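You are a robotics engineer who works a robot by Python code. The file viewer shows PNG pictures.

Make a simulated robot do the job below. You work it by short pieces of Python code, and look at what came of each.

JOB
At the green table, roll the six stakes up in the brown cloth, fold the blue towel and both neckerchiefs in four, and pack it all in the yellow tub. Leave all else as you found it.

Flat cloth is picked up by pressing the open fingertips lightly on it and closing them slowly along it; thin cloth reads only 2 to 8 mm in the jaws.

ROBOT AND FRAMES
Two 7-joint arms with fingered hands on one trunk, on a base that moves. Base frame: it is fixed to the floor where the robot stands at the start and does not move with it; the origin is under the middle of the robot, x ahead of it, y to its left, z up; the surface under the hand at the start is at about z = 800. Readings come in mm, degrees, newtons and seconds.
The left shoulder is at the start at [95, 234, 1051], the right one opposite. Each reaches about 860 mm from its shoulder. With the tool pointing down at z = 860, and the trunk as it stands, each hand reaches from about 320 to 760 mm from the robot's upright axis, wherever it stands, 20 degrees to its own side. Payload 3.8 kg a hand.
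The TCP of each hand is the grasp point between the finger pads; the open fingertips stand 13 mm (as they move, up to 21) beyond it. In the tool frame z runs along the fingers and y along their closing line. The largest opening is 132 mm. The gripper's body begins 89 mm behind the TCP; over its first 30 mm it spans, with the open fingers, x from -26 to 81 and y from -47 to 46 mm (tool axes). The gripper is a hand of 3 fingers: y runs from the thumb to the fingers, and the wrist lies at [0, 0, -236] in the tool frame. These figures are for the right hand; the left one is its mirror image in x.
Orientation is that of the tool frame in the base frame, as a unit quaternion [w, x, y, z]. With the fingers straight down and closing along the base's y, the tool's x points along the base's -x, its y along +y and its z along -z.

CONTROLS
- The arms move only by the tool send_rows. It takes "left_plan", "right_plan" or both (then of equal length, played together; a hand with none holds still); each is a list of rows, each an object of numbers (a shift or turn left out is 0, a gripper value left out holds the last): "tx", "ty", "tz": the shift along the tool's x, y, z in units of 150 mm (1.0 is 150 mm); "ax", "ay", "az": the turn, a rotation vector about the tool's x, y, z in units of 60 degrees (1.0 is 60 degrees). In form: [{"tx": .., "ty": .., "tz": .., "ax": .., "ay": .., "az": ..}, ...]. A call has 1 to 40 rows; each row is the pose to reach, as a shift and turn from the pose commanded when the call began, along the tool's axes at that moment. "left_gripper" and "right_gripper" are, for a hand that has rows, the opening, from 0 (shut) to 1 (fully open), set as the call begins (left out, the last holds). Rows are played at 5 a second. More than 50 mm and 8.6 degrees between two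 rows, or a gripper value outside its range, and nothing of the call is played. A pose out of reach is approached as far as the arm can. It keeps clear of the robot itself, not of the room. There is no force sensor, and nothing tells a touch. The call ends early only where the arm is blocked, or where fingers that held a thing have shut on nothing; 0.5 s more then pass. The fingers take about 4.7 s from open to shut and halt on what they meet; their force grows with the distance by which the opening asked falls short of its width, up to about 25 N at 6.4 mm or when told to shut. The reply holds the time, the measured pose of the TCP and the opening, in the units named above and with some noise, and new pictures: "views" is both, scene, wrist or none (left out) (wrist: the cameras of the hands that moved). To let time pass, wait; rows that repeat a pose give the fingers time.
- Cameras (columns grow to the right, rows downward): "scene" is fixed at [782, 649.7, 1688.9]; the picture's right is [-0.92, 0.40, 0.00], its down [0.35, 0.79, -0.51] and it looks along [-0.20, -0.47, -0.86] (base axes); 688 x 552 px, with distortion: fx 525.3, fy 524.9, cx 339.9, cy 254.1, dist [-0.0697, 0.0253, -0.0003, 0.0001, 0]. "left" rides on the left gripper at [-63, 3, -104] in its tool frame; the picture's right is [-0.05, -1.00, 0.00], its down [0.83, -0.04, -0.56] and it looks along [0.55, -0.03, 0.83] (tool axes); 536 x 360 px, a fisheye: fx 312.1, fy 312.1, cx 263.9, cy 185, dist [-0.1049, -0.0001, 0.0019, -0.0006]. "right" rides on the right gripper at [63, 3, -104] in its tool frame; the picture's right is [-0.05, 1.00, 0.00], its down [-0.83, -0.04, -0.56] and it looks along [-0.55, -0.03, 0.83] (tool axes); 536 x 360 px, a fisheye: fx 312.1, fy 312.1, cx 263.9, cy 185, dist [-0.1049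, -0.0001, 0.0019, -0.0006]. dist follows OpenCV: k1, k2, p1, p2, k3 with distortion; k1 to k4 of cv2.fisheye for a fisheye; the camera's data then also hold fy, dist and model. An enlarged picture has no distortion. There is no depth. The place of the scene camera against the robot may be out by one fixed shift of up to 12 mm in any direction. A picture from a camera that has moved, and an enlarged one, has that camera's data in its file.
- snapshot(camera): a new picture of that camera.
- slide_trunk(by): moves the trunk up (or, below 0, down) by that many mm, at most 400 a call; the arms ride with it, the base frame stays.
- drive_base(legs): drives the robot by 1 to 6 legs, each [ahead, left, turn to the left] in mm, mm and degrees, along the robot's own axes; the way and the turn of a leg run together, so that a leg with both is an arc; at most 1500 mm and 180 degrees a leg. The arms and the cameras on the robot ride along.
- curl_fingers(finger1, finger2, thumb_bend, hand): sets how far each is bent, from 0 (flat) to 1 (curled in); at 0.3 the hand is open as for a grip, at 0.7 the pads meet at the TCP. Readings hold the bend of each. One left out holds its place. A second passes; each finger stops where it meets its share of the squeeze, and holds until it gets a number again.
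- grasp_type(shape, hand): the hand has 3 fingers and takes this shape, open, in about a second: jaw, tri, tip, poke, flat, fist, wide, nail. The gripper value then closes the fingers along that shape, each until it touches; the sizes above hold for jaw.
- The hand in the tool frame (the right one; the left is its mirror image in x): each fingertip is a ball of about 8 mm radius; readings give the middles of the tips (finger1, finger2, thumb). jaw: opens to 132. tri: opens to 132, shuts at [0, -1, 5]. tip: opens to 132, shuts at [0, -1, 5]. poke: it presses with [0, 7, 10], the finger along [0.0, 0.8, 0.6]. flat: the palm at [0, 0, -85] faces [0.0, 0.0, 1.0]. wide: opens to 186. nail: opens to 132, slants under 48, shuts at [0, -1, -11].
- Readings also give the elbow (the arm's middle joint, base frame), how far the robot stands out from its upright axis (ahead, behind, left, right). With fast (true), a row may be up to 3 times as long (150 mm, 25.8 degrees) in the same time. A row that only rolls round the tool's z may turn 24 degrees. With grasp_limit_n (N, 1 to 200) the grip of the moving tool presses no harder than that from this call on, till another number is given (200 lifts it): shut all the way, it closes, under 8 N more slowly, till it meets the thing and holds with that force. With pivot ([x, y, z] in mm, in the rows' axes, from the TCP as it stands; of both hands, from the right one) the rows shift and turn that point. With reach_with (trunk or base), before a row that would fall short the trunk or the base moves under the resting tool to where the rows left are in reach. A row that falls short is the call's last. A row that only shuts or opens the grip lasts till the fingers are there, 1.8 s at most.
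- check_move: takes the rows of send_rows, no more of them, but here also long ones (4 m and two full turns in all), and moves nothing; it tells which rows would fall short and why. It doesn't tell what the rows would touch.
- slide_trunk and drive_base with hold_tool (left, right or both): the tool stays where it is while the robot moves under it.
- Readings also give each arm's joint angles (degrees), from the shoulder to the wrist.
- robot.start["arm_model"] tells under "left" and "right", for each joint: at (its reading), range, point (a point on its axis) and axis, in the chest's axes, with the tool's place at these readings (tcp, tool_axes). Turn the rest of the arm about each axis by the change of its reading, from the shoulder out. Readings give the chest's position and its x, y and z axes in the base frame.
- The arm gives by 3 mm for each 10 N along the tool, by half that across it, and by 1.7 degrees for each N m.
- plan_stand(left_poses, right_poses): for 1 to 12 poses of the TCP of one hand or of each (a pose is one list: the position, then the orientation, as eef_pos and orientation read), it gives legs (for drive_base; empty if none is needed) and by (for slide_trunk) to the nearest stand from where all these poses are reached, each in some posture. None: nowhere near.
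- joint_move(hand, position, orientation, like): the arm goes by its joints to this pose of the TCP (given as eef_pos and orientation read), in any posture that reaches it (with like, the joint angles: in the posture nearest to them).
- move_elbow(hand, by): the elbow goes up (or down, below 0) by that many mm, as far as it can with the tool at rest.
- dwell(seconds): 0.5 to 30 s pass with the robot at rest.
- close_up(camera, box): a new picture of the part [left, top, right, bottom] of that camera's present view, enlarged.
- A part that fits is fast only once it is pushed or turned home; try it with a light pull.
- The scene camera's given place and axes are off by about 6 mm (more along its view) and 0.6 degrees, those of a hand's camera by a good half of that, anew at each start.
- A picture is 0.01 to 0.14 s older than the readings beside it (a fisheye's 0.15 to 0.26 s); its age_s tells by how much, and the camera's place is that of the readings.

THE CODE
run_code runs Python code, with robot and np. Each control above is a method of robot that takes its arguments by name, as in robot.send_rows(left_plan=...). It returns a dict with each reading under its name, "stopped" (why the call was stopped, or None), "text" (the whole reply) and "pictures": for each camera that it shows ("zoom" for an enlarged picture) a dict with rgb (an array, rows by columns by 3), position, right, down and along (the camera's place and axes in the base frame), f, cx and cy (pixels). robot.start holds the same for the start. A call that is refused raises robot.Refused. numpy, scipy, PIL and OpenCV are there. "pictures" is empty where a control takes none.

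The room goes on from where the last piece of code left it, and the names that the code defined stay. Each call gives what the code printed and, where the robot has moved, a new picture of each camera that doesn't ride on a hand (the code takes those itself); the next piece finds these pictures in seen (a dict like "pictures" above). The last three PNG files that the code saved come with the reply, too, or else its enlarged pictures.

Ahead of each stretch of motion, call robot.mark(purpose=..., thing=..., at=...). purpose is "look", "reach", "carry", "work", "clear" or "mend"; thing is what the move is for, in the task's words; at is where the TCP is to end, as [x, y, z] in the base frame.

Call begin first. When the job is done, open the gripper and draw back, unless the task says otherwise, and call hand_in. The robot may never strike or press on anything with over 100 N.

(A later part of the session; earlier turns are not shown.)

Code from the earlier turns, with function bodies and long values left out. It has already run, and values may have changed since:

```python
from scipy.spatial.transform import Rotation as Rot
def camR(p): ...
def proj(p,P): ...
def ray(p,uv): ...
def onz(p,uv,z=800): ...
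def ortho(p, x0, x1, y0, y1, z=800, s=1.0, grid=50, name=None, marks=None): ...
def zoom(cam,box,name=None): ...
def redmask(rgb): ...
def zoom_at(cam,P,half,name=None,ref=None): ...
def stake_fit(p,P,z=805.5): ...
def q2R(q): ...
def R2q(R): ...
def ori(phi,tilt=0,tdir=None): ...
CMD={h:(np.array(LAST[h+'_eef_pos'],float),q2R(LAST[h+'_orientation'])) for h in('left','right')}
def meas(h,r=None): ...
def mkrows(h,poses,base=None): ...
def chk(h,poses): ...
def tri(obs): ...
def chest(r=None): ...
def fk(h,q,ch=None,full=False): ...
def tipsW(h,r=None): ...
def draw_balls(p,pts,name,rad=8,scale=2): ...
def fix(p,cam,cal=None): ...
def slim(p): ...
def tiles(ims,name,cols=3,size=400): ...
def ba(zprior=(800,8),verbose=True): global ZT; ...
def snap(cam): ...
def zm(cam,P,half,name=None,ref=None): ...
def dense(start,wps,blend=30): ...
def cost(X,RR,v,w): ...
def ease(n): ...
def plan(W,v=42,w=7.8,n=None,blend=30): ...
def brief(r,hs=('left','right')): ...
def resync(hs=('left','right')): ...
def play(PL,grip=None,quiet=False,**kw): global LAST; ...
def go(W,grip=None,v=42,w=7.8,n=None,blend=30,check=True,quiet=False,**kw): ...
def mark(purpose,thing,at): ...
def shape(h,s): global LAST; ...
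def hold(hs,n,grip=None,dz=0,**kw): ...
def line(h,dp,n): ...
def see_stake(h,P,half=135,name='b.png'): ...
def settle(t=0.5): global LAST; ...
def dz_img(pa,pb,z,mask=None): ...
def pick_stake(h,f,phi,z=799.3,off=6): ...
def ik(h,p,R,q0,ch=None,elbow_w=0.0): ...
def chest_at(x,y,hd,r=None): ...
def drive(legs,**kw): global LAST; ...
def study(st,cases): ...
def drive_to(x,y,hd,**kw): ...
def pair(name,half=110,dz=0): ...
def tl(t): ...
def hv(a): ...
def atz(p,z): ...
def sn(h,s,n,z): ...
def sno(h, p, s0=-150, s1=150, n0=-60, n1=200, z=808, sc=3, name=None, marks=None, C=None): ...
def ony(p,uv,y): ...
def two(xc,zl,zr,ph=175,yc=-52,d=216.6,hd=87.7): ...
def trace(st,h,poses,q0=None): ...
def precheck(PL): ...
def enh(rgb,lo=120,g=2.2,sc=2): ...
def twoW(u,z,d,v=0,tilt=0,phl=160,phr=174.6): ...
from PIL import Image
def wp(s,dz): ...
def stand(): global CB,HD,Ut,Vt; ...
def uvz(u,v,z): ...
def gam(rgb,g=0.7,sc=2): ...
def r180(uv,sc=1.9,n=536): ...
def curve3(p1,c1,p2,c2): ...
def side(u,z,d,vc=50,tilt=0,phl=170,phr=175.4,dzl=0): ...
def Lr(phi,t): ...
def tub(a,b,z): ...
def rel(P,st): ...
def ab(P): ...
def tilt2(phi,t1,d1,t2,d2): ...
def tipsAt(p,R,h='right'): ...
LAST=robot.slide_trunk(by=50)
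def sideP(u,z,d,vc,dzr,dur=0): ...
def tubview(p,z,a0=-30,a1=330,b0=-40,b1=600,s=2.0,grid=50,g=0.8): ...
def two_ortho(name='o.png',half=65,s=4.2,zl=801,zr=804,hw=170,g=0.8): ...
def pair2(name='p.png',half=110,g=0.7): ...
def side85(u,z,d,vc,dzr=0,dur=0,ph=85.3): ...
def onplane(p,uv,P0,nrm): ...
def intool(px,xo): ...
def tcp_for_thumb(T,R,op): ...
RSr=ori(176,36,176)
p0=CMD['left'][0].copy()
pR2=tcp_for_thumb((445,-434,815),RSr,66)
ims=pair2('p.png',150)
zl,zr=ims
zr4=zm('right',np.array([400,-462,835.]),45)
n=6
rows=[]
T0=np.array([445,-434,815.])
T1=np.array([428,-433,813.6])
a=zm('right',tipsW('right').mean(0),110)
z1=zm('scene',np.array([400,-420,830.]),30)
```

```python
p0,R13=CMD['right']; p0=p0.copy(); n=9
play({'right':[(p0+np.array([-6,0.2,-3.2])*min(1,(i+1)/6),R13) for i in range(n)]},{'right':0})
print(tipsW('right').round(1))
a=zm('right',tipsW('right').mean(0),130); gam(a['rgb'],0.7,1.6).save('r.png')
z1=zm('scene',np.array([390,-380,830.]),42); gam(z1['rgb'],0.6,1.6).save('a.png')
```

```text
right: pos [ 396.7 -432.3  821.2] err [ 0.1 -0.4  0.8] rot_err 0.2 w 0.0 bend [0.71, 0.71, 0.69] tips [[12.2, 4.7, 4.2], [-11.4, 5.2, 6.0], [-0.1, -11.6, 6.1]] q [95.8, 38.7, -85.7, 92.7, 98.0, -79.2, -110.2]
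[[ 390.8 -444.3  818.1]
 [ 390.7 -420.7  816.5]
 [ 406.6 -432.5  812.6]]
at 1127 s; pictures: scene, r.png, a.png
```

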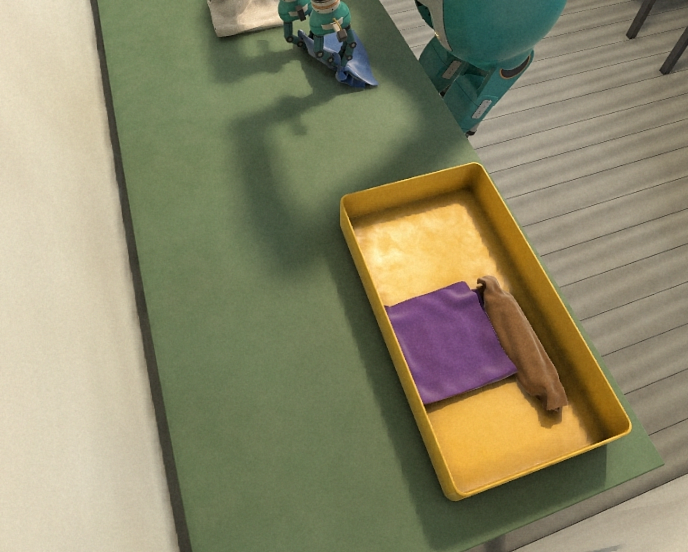

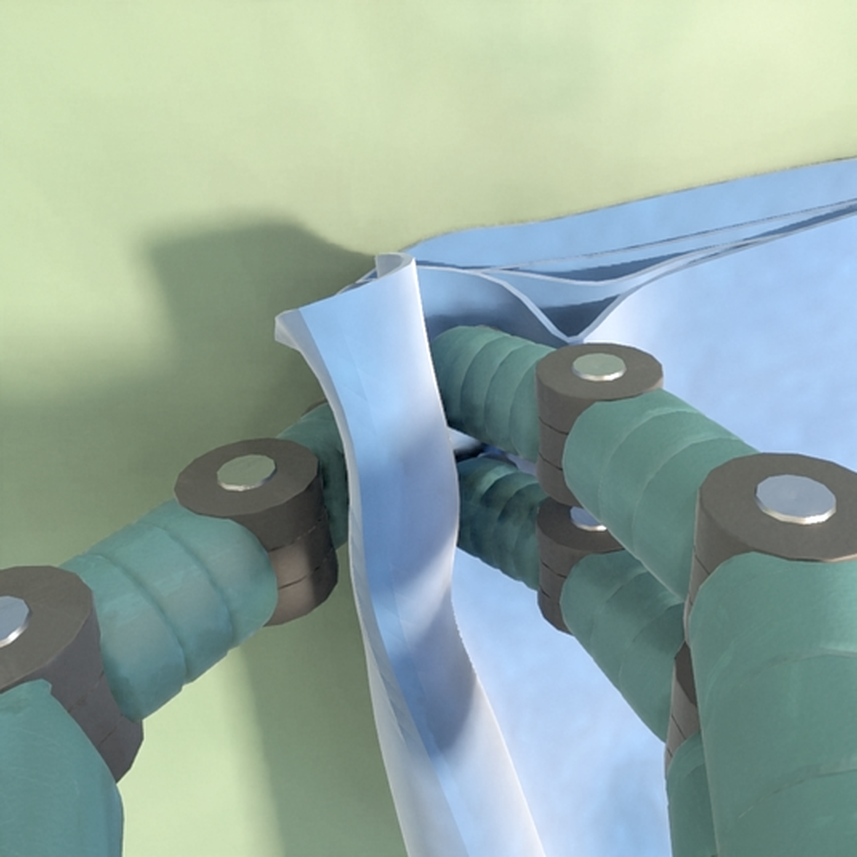

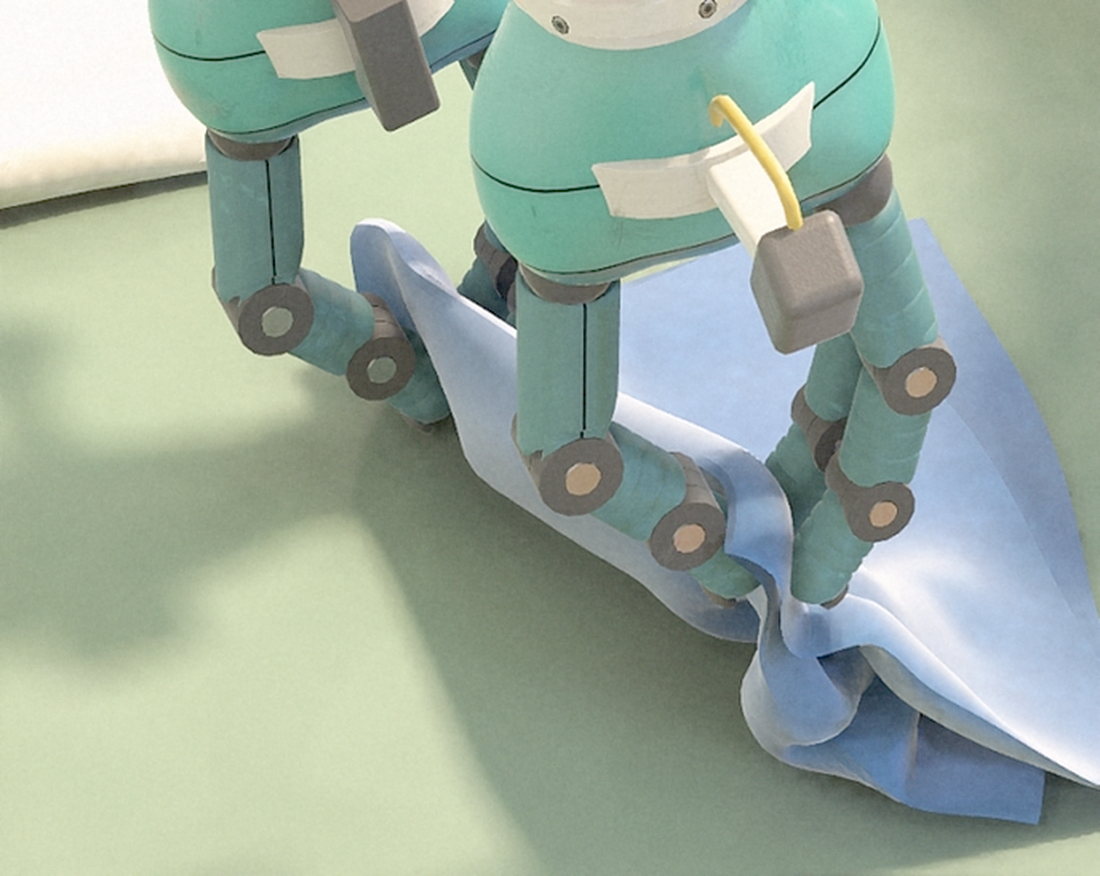

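```python
stand()
def pairpose(c,phi,d,zl,zr,tilt=0,out=1.0):
    ax=hv(phi-90)
    return (atz(np.array([c[0],c[1],0])+ax*d/2,zl),tilt2(phi,tilt,phi,out,phi+90)),(atz(np.array([c[0],c[1],0])-ax*d/2,zr),tilt2(phi,tilt,phi,out,phi-90))
cE=uvz(437,-28,0)
keys=[((378,-352),180,166,915,890,9,0),((376,-352),176,167,960,960,6,0),((382,-362),158,167,995,998,4,0),((395,-385),130,167,1010,1013,2,0),((408,-404),105,167,1012,1015,1,0),(cE[:2],HD+90,167,1012,1015,0,0)]
W={'left':[],'right':[]}
for k in keys:
    l,r=pairpose(*k); W['left'].append(l); W['right'].append(r)
st=tuple(LAST['robot x, y, heading'])
for h in W:
    for row in trace(st,h,W[h]): print(h,row)
PL=plan(W,24,7.0,None,20); ok=precheck(PL); print(ok,len(PL['left']),[round(float(np.linalg.norm(a[0]-b[0]))) for a,b in zip(PL['left'],PL['right'])])
```

```text
left (0, [119, 58, -103, 114, -69, 68, 76], [338, -5, 1266])
left (0, [123, 60, -101, 116, -67, 71, 73], [326, 2, 1290])
left (0, [125, 57, -97, 108, -66, 78, 53], [330, -16, 1297])
left (0, [124, 48, -93, 94, -67, 82, 22], [349, -65, 1287])
left (0, [122, 38, -90, 80, -69, 84, -5], [361, -117, 1271])
left (0, [121, 31, -88, 72, -70, 86, -26], [364, -153, 1260])
right (0, [102, 44, -83, 104, 100, -82, -104], [322, -715, 1175])
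right (0, [108, 48, -79, 109, 105, -86, -97], [313, -724, 1217])
right (0, [113, 53, -77, 115, 108, -85, -76], [300, -737, 1247])
right (0, [118, 55, -79, 121, 109, -83, -44], [290, -740, 1271])
right (0, [121, 52, -82, 121, 110, -81, -17], [292, -724, 1286])
right (0, [124, 49, -84, 118, 111, -79, 3], [298, -701, 1296])
True 21 [170, 172, 174, 174, 171, 165, 162, 160, 159, 159, 159, 161, 162, 163, 163, 164, 165, 165, 165, 166, 167]
at 1127 s; pictures: scene
```

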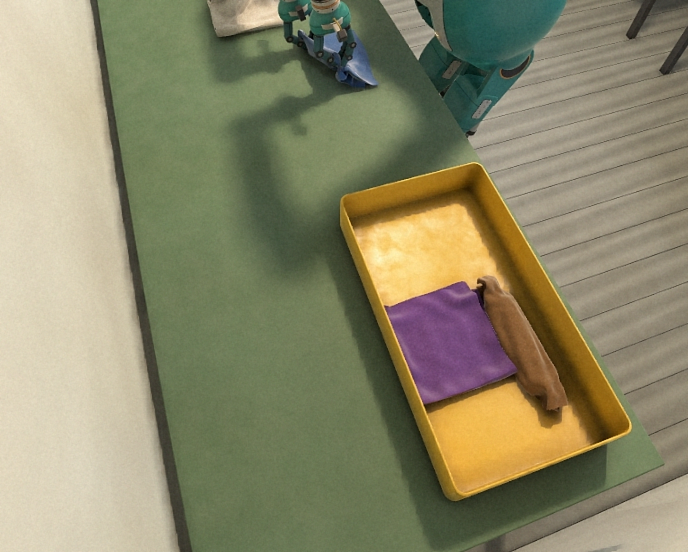

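```python
from scipy.interpolate import PchipInterpolator
def pairplan(keys,v=24,w=7.0):
    """keys: (cx,cy,phi,d,zl,zr,tilt,out); starts from the present command, blended in"""
    K=np.array(keys,float); s=[0]
    P=[pairpose(k[:2],*k[2:]) for k in K]
    for a,b in zip(P[:-1],P[1:]):
        s.append(s[-1]+max(max(np.linalg.norm(a[i][0]-b[i][0])/v,np.degrees((a[i][1].inv()*b[i][1]).magnitude())/w) for i in (0,1))+1e-6)
    f=PchipInterpolator(s,K,axis=0); n=1
    while ease(n)[1]<s[-1]*1.05: n+=1
    u=ease(n)[0]*s[-1]; out={'left':[],'right':[]}
    for t in u:
        k=f(t); pp=pairpose(k[:2],*k[2:]); b=max(0,1-t/s[1])
        for i,h in enumerate(('left','right')):
            dp=CMD[h][0]-P[0][i][0]; dr=(CMD[h][1]*P[0][i][1].inv()).as_rotvec()
            out[h].append((pp[i][0]+dp*b,Rot.from_rotvec(dr*b)*pp[i][1]))
    return out
def curkey(tilt=0,out=0):
    l,r=CMD['left'][0],CMD['right'][0]; c=(l+r)/2; d=l-r
    return (c[0],c[1],(np.degrees(np.arctan2(d[1],d[0]))+90)%360,np.hypot(d[0],d[1]),l[2],r[2],tilt,out)
k0=curkey(11); print(k0)
keys=[k0,(380,-352,182,165.5,918,892,9,0),(377,-352,176,167,960,961,6,0),(382,-362,158,167,995,998,4,0),(395,-385,130,167,1010,1013,2,0),(408,-404,105,167,1012,1015,1,0),(cE[0],cE[1],HD+90,167,1012,1015,0,0)]
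PL=pairplan(keys,24,7.0); ok=precheck(PL); print(ok,len(PL['left']),[round(float(np.linalg.norm(a[0]-b[0]))) for a,b in zip(PL['left'],PL['right'])])
if ok:
    mark('carry','blue towel',tub(70,175,835))
    play(PL); settle(0.6)
    z1=zm('scene',np.array([cE[0],cE[1],940.]),60); gam(z1['rgb'],0.6,1.6).save('a.png')
    ims=pair2('p.png',170)
```

```text
(np.float64(387.9131078146172), np.float64(-352.9950929600657), np.float64(186.2867552970128), np.float64(158.7912719550522), np.float64(879.7663474516962), np.float64(820.3711587264253), 11, 0)
True 22 [169, 169, 168, 168, 167, 167, 167, 167, 167, 167, 167, 167, 167, 167, 167, 167, 167, 167, 167, 167, 167, 167]
left: pos [ 498.9 -420.5 1010.7] err [ 0.4 -0.3 -1.3] rot_err 0.4 w 0.0 bend [0.7, 0.71, 0.7] tips [[-11.5, 5.7, 7.5], [12.1, 6.4, 5.7], [0.4, -10.2, 5.4]] q [120.5, 30.6, -86.5, 71.2, -71.0, 86.6, -25.6]
right: pos [ 332.2 -408.2 1014.6] err [ 0.2 -0.8 -0.4] rot_err 0.3 w 0.0 bend [0.71, 0.72, 0.7] tips [[12.2, 4.7, 4.2], [-11.6, 4.0, 5.0], [0.4, -10.2, 3.7]] q [124.1, 48.6, -84.3, 117.8, 110.4, -79.5, 3.2]
at 1132 s; pictures: scene, a.png, p.png
```

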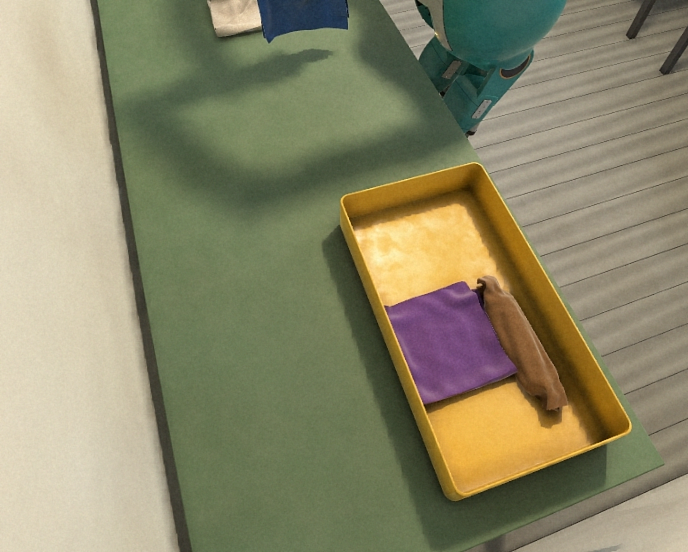

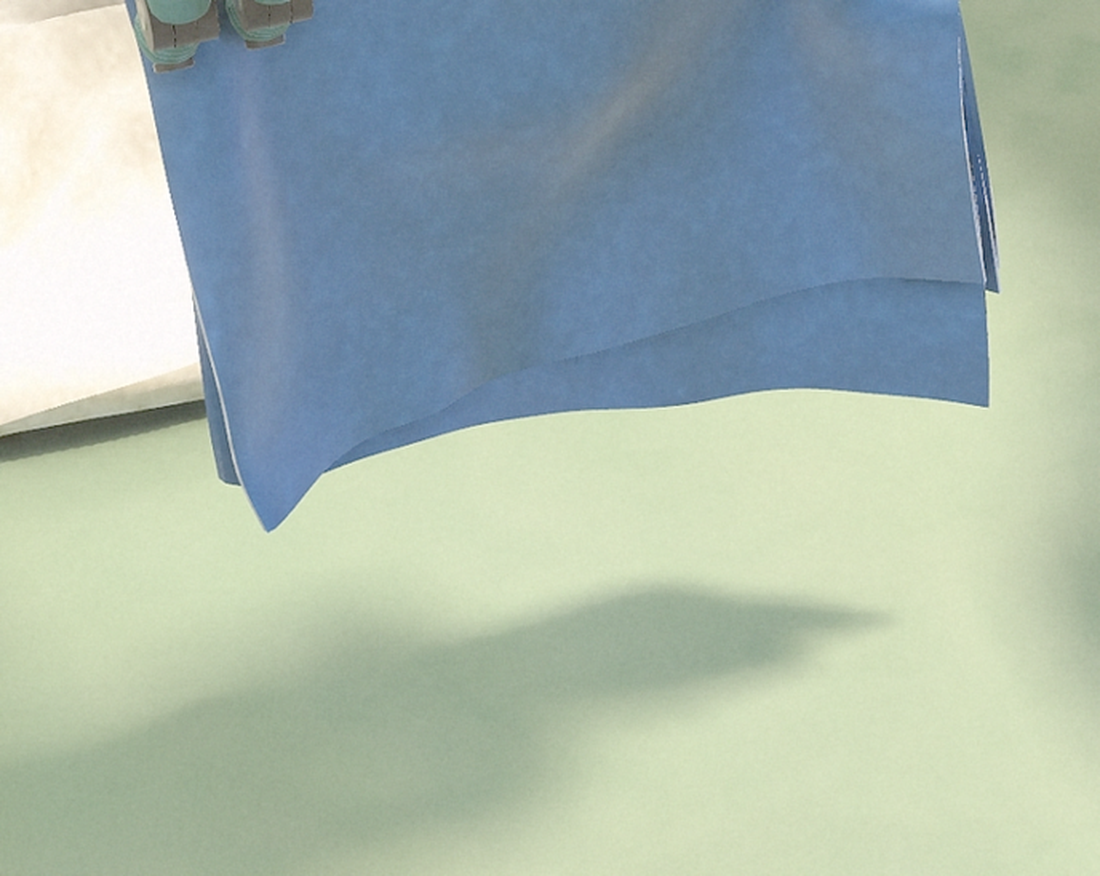

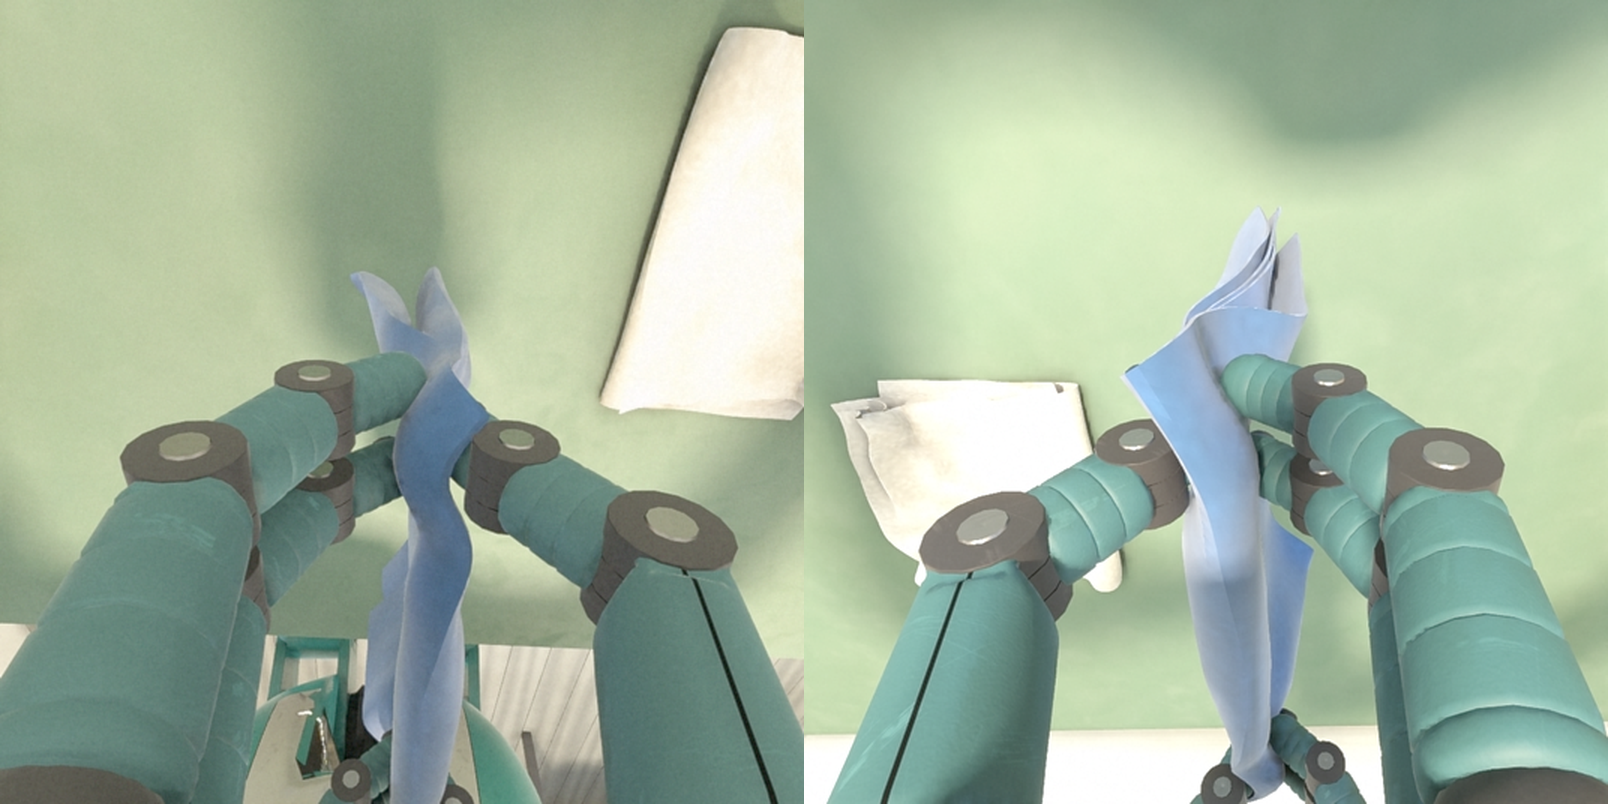

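```python
nrm=hv(HD+90)
zl,zr=ims
for nm,ps,pc,cam in (('L4',(984,284),(1297-804,234),zr),('L3',(989,407),(1279-804,209),zr),('L3b',(989,407),(1297-804,234),zr),('L1',(999,292),(1259-804,208),zr),('F1 front',(269,531),(351,273),zl),('F1 back',(219,480),(434,267),zl)):
    X,e=tri([(z1,[np.array(ps)/1.6]),(cam,[np.array(pc)/1.5])]); print(nm,np.round(rel(X,tuple(LAST['robot x, y, heading']))),round(e[0],1), np.round(rel(onplane(z1,np.array(ps)/1.6,CMD['right'][0],nrm)[0],tuple(LAST['robot x, y, heading']))))
zr5=zm('right',uvz(325,-25,900),60); gam(zr5['rgb'],0.7,1.6).save('r.png')
```

```text
L4 [328.  -8. 903.] 0.7 [320. -28. 888.]
L3 [324. -14. 862.] 1.1 [318. -28. 850.]
L3b [331.  -4. 870.] 4.3 [318. -28. 850.]
L1 [319. -22. 889.] 1.5 [316. -28. 885.]
F1 front [529.   1. 884.] 1.1 [523. -28. 862.]
F1 back [533. -36. 874.] 0.1 [534. -28. 881.]
at 1132 s; pictures: r.png
```

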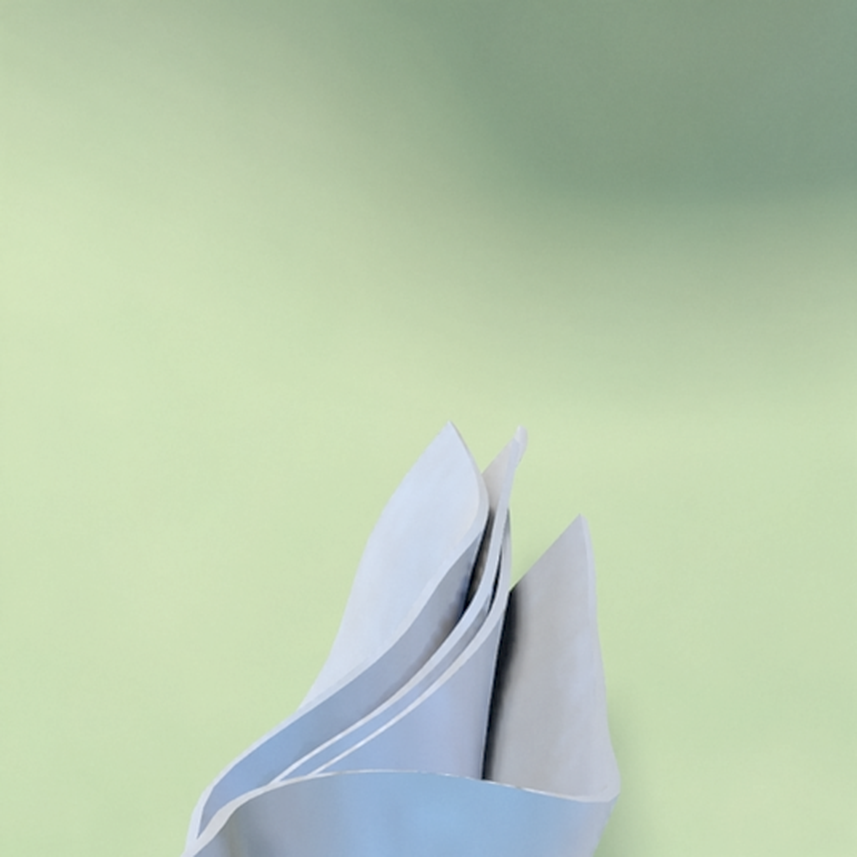

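```python
hd=-6.0; uL,uR,v0=520.5,353.5,-28
B=tub(69,35,0)-hv(hd)*uR-hv(hd+90)*v0; print(B)
st=(B[0],B[1],hd)
seq=[(35,965),(60,930),(85,895),(120,866),(155,848),(174,826)]
RLi=ori(84,1,174); RRi=ori(84,1,-6)
for h,a_,R in (('left',236,RLi),('right',69,RRi)):
    for row in trace(st,h,[(tub(a_,b_,z_),R) for b_,z_ in seq]): print(h,row)
print(LAST['robot x, y, heading'],LAST.get('chest_position'),[k for k in LAST.keys()])
```

```text
[-22.4 217.4   0. ]
left (0, [117, 30, -88, 72, -73, 83, -25], [372, 405, 1232])
left (0, [113, 33, -90, 76, -75, 79, -25], [377, 428, 1217])
left (0, [110, 36, -92, 80, -78, 76, -25], [379, 448, 1201])
left (0, [107, 40, -93, 83, -80, 73, -27], [378, 476, 1189])
left (0, [104, 44, -95, 86, -82, 71, -29], [375, 503, 1182])
left (0, [102, 46, -96, 86, -83, 68, -30], [373, 515, 1171])
right (0, [120, 46, -88, 120, 103, -75, 7], [295, -136, 1272])
right (0, [118, 40, -90, 117, 99, -73, 9], [311, -108, 1251])
right (0, [115, 34, -93, 113, 95, -70, 11], [323, -80, 1229])
right (0, [114, 27, -94, 106, 93, -69, 12], [331, -42, 1207])
right (0, [113, 20, -94, 99, 92, -69, 12], [332, -7, 1191])
right (0, [111, 15, -95, 94, 91, -68, 11], [331, 14, 1174])
[-18.3, -352.4, -4.4] None ['stopped', 'text', 'clock', 'left_eef_pos', 'left_orientation', 'left_width', 'left_shape', 'left_bend', 'left_fingertips', 'left_joint angles', 'left_elbow', 'right_eef_pos', 'right_orientation', 'right_width', 'right_shape', 'right_bend', 'right_fingertips', 'right_joint angles', 'right_elbow', 'trunk travel left (down, up)', 'robot x, y, heading', 'stands out', 'chest position', 'chest axes', 'pictures']
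at 1132 s; pictures: none, as the robot has not moved
```

```python
PL=pairplan([curkey(0,0),(cE[0],cE[1],HD+90,167,972,975,0,1)],24,7.0); play(PL,quiet=True)
drive_to(B[0],B[1]-4,hd); stand(); settle(0.6)
print(LAST['robot x, y, heading'],ab(CMD['left'][0]),ab(CMD['right'][0]),CMD['left'][0][2],LAST['left_elbow'])
z=zm('scene',tub(150,20,900),80); gam(z['rgb'],0.7,1.5).save('z.png')
pl=snap('left'); pr=snap('right')
W_=Image.new('RGB',(1072,1440)); W_.paste(gam(pl['rgb'],0.8,2),(0,0)); W_.paste(gam(pr['rgb'],0.7,2),(0,720)); W_.save('b.png')
```

```text
base [-22.9, 210.2, -6.1] None 1138.9
left: pos [490.9 135.4 971.5] err [0. 0. 0.] rot_err 0.0 w 0.0 bend [0.7, 0.71, 0.7] tips [[-11.5, 5.7, 7.5], [12.1, 6.4, 5.7], [0.4, -10.2, 5.4]] q [117.1, 29.7, -87.6, 71.6, -72.6, 83.8, -25.3]
right: pos [324.4 152.4 974.8] err [0. 0. 0.] rot_err 0.0 w 0.0 bend [0.71, 0.72, 0.7] tips [[12.2, 4.7, 4.2], [-11.6, 4.0, 5.0], [0.4, -10.2, 3.7]] q [121.6, 47.3, -88.0, 120.1, 104.7, -75.1, 5.6]
[-22.9, 210.3, -6.1] (234.5, 35.1) (67.2, 34.6) 971.5 [370.2, 405.1, 1233.9]
at 1140 s; pictures: scene, z.png, b.png
```

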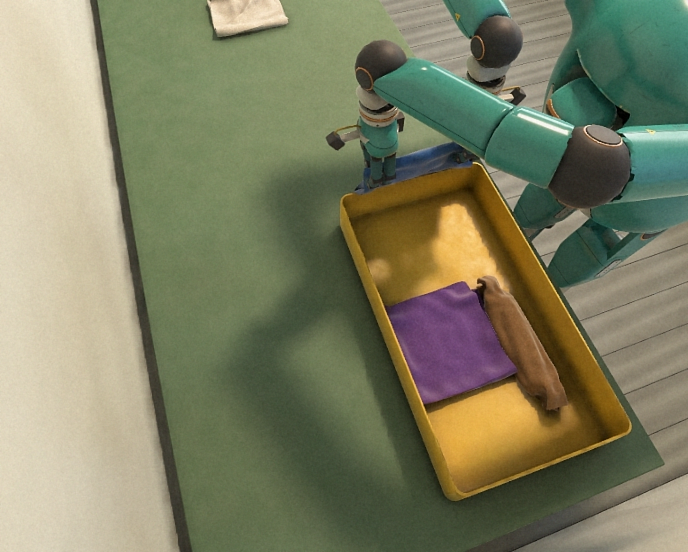

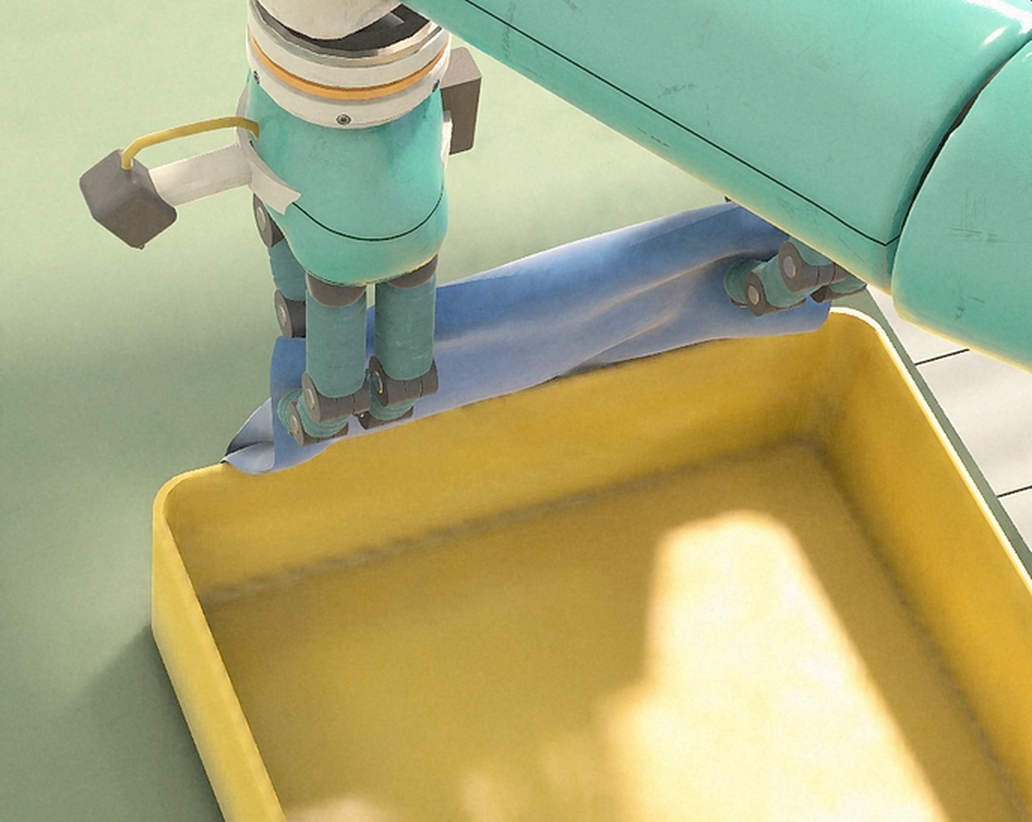

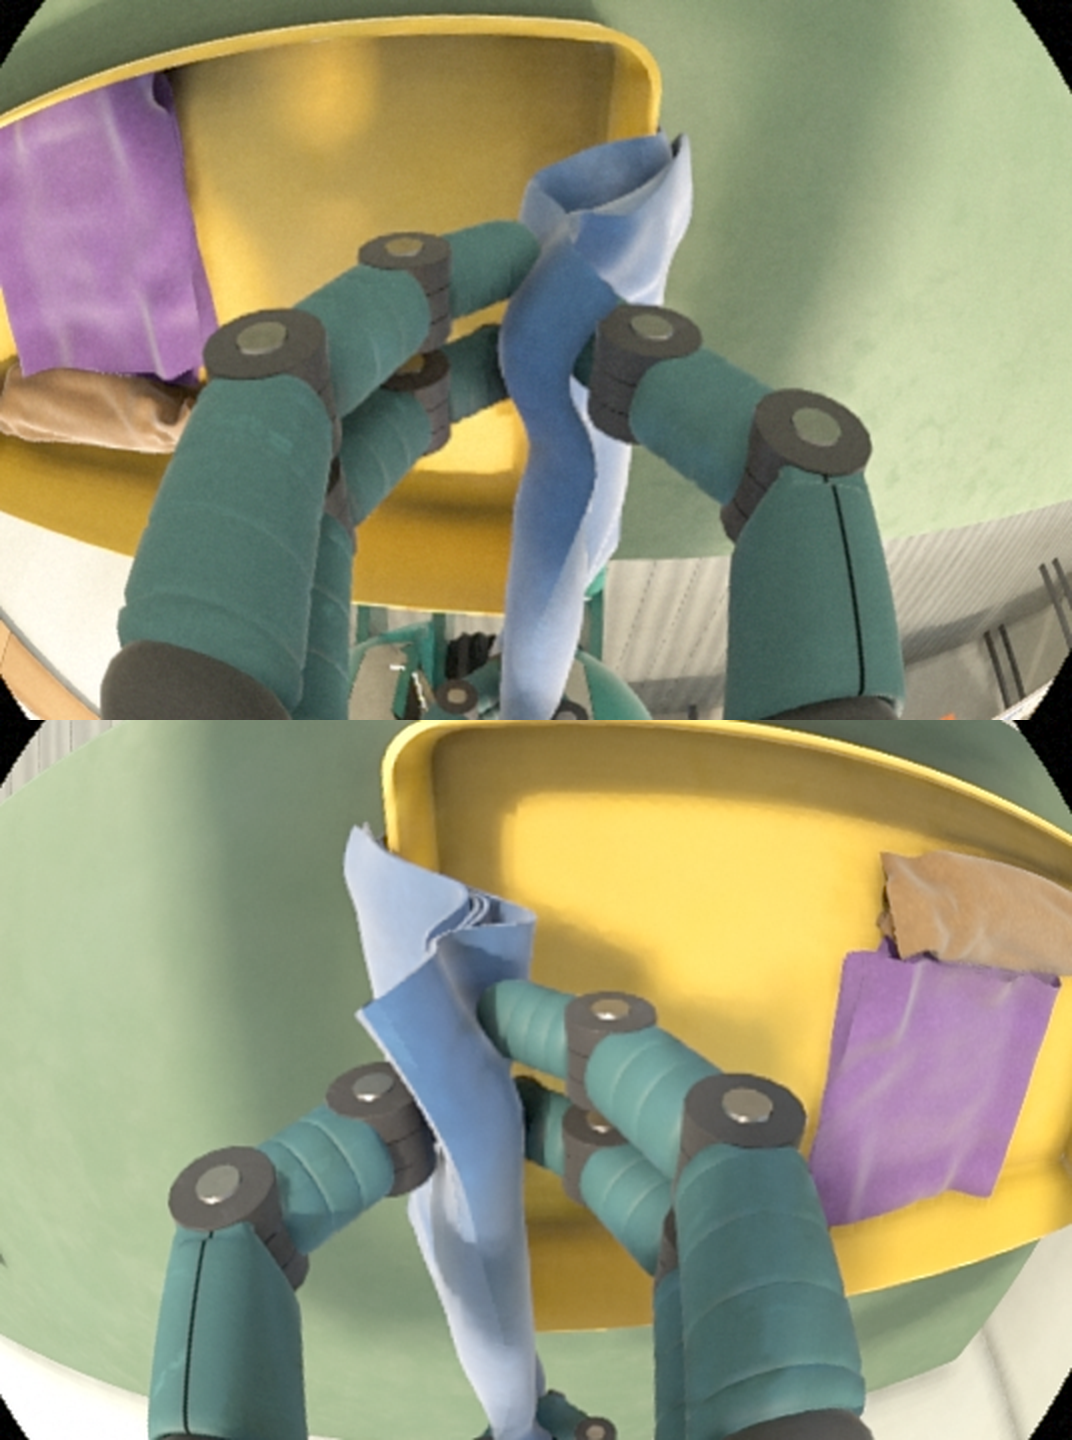

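```python
def tk(ac,b,z,tilt=0,d=167,dz=3,out=1,phi=84):
    c=tub(ac,b,0); return (c[0],c[1],phi,d,z,z+dz,tilt,out)
keys=[curkey(0,1),tk(152,56,930),tk(153,82,892,2),tk(153,118,863,4),tk(153,156,846,6)]
PL=pairplan(keys,20,7.0); ok=precheck(PL)
if ok:
    play(PL); settle(0.6)
    z=zm('scene',tub(150,90,840),80); gam(z['rgb'],0.7,1.5).save('z.png')
    pl=snap('left'); pr=snap('right')
    W_=Image.new('RGB',(1072,1440)); W_.paste(gam(pl['rgb'],0.8,2),(0,0)); W_.paste(gam(pr['rgb'],0.7,2),(0,720)); W_.save('b.png')
```

```text
left: pos [505.5 255.2 846.5] err [-0.  -0.2  0.5] rot_err 0.2 w 0.0 bend [0.7, 0.71, 0.7] tips [[-11.5, 5.7, 7.5], [12.1, 6.4, 5.7], [0.4, -10.2, 5.4]] q [105.6, 40.0, -95.7, 82.6, -83.4, 75.5, -26.9]
right: pos [340.  273.  848.8] err [ 0.6  0.1 -0.2] rot_err 0.3 w 0.0 bend [0.71, 0.72, 0.7] tips [[12.2, 4.7, 4.2], [-11.6, 4.0, 5.0], [0.4, -10.2, 3.7]] q [110.7, 24.0, -93.4, 103.2, 88.8, -64.1, 12.8]
at 1144 s; pictures: scene, z.png, b.png
```

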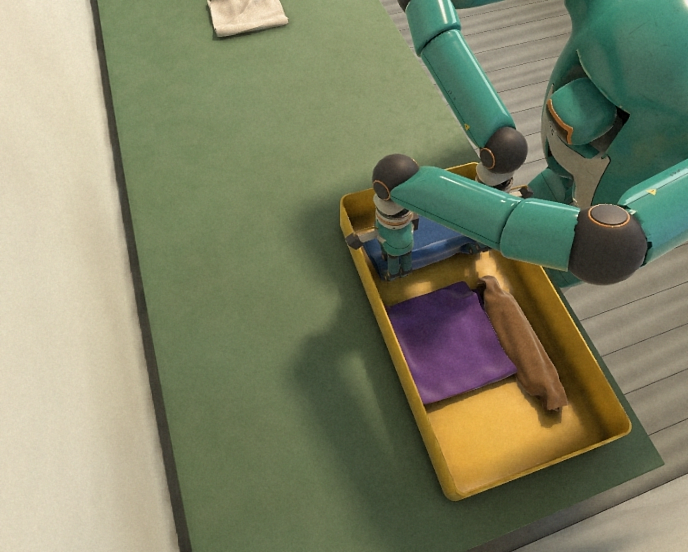

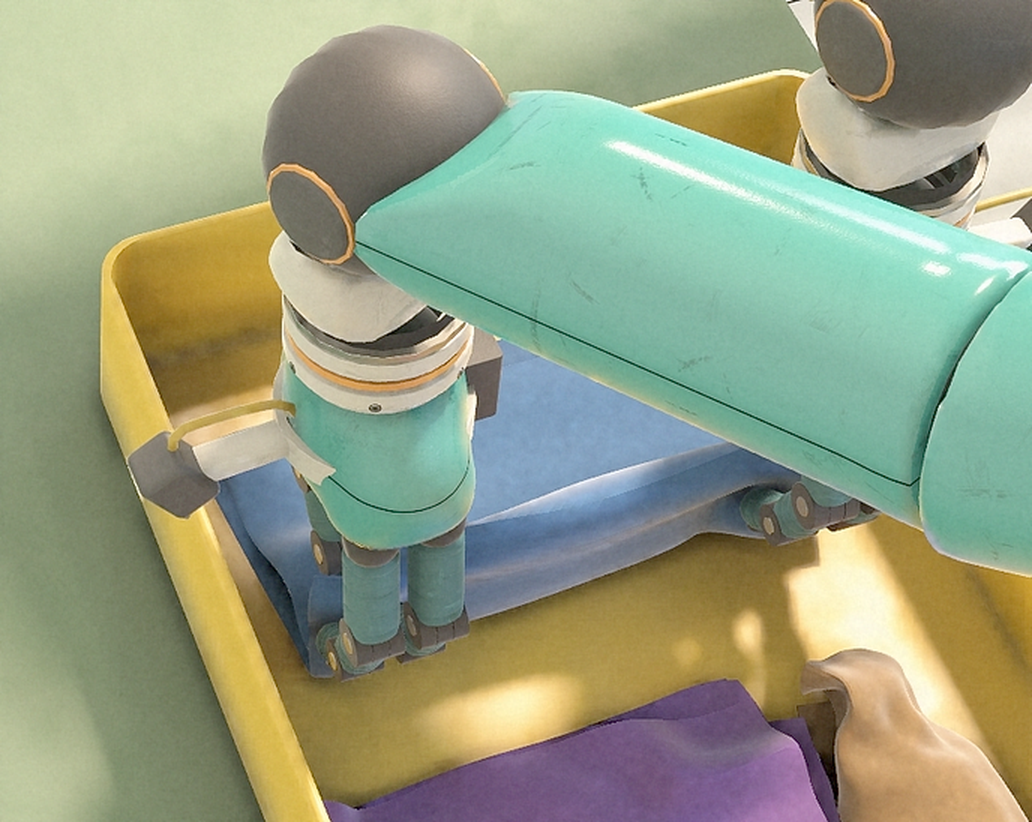

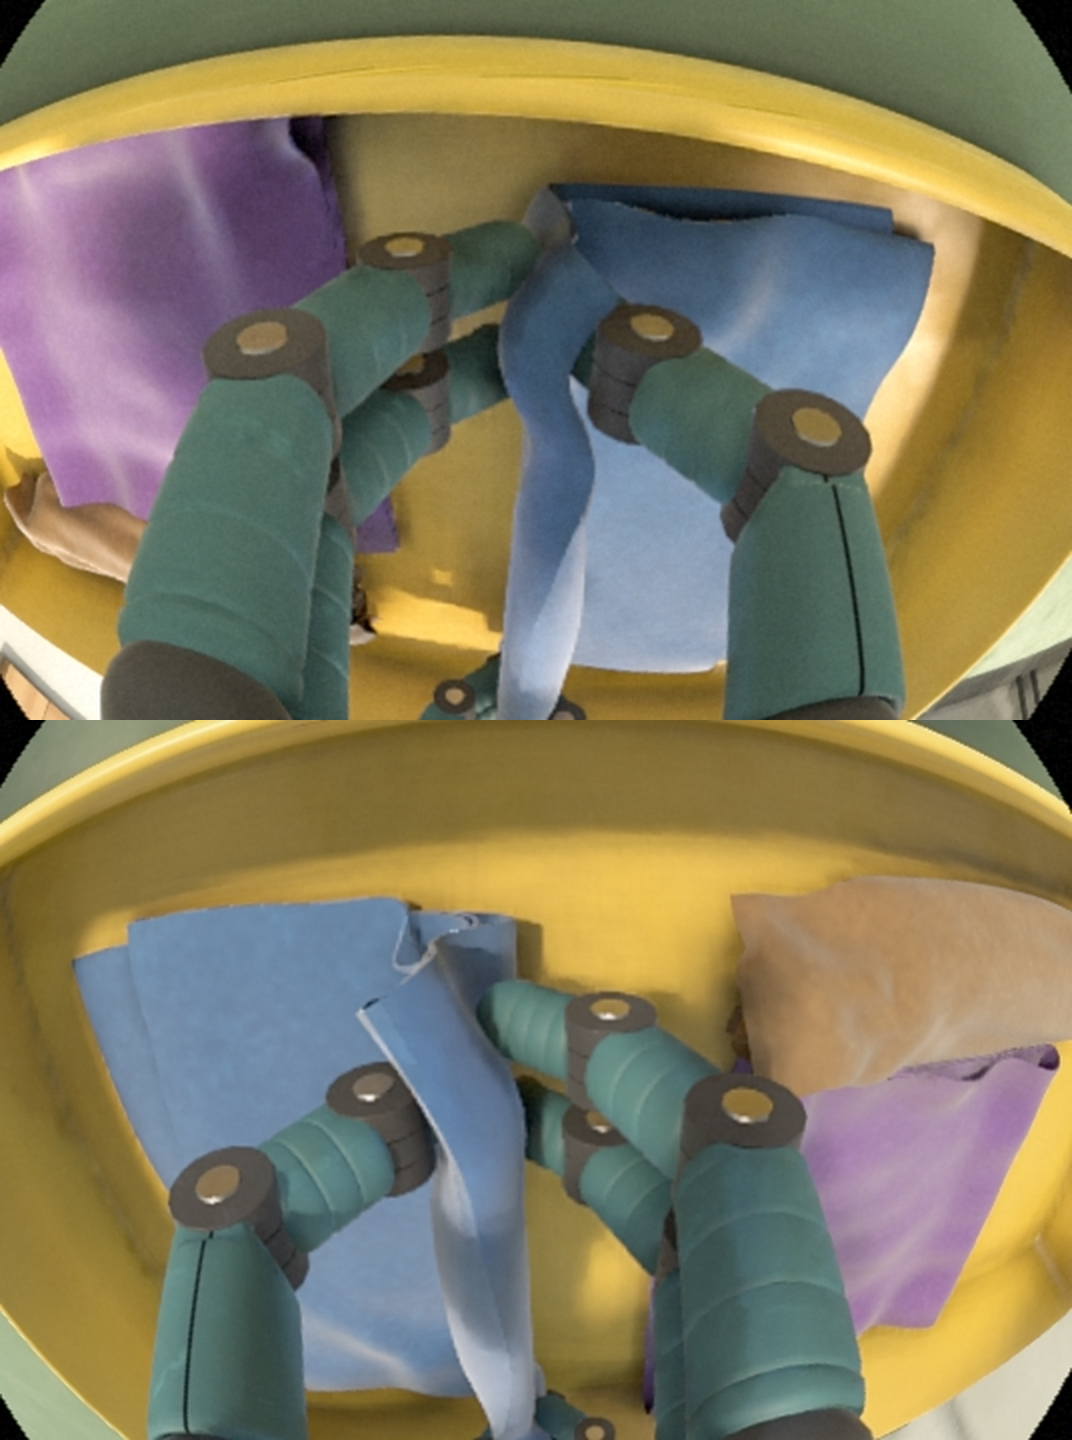

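```python
print('tails R',[ab(x) for x in onz(pr,[np.array([75,960-720])/2,np.array([128,922-720])/2],811)])
print('tails L',[ab(x) for x in onz(pl,[np.array([934,245])/2,np.array([891,210])/2],809)])
print('wall foot',[ab(x) for x in onz(pr,[np.array([15,940-720])/2,np.array([60,1100-720])/2],808)],[ab(x) for x in onz(pl,[np.array([1020,310])/2,np.array([930,480])/2],805)])
for zz in (815,830,845): print('roll',zz,[ab(x) for x in onz(pr,[np.array([732,896-720])/2,np.array([745,1000-720])/2,np.array([765,1090-720])/2],zz)])
print(tri([(pr,[np.array([732,896-720])/2]),(z,[np.array([850,650])/1.5])]), tri([(pr,[np.array([760,1085-720])/2]),(z,[np.array([803,665])/1.5])]))
print('purple edge',[ab(x) for x in onz(pl,[np.array([330,130])/2,np.array([345,245])/2],808)])
```

```text
tails R [(37.9, 36.7), (32.1, 61.1)]
tails L [(256.4, 48.0), (262.7, 66.0)]
wall foot [(24.4, 6.4), (85.3, 2.8)] [(242.6, -4.5), (166.8, 2.8)]
roll 815 [(44.4, 218.0), (74.1, 224.5), (104.9, 235.9)]
roll 830 [(39.8, 211.0), (66.3, 216.8), (93.7, 226.9)]
roll 845 [(35.2, 204.0), (58.4, 209.1), (82.5, 218.0)]
(array([329. , 332.4, 809.3]), [9.320270556905964, 9.320270556905848]) (array([366.3, 335.2, 834.7]), [2.0492767473332436, 2.0492767473333826])
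purple edge [(266.1, 209.5), (234.1, 207.0)]
at 1144 s; pictures: none, as the robot has not moved
```

```python
PL=pairplan([curkey(6,1),tk(153,159,829.5,7)],12,7.0); play(PL,quiet=True)
mark('clear','blue towel',tub(95,150,965))
n=8; PL={'left':[],'right':[]}
for i in range(n):
    k=tk(153,159+1.8*max(0,i-1),829.5+1.2*i,7+0.4*i); l,r=pairpose(k[:2],*k[2:]); PL['left'].append(l); PL['right'].append(r)
assert precheck(PL)
play(PL,{'left':43,'right':43},quiet=True)
keys=[curkey(10,1),tk(153,174,864,9),tk(156,166,915,5,d=160),tk(165,120,965,0,d=140,out=2)]
PL=pairplan(keys,24,7.0); assert precheck(PL); play(PL); settle(0.6)
z=zm('scene',tub(150,110,820),80); gam(z['rgb'],0.7,1.5).save('z.png')
pl=snap('left'); pr=snap('right')
W_=Image.new('RGB',(1072,1440)); W_.paste(gam(pl['rgb'],0.8,2),(0,0)); W_.paste(gam(pr['rgb'],0.7,2),(0,720)); W_.save('b.png')
```

```text
left: pos [500.  219.6 965.2] err [-0.3 -0.2  0.2] rot_err 0.1 w 44.3 bend [0.57, 0.57, 0.57] tips [[-11.2, 29.7, 5.5], [12.0, 29.3, 5.2], [-0.1, -30.2, 4.3]] q [114.4, 42.9, -88.7, 82.3, -72.9, 82.6, -28.9]
right: pos [361.2 234.8 968.1] err [0.2 0.4 0.1] rot_err 0.3 w 43.9 bend [0.57, 0.57, 0.57] tips [[11.6, 28.9, 5.4], [-11.6, 28.5, 5.2], [0.0, -30.8, 4.1]] q [121.0, 31.7, -85.9, 102.8, 103.3, -78.0, 4.8]
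at 1150 s; pictures: scene, z.png, b.png
```

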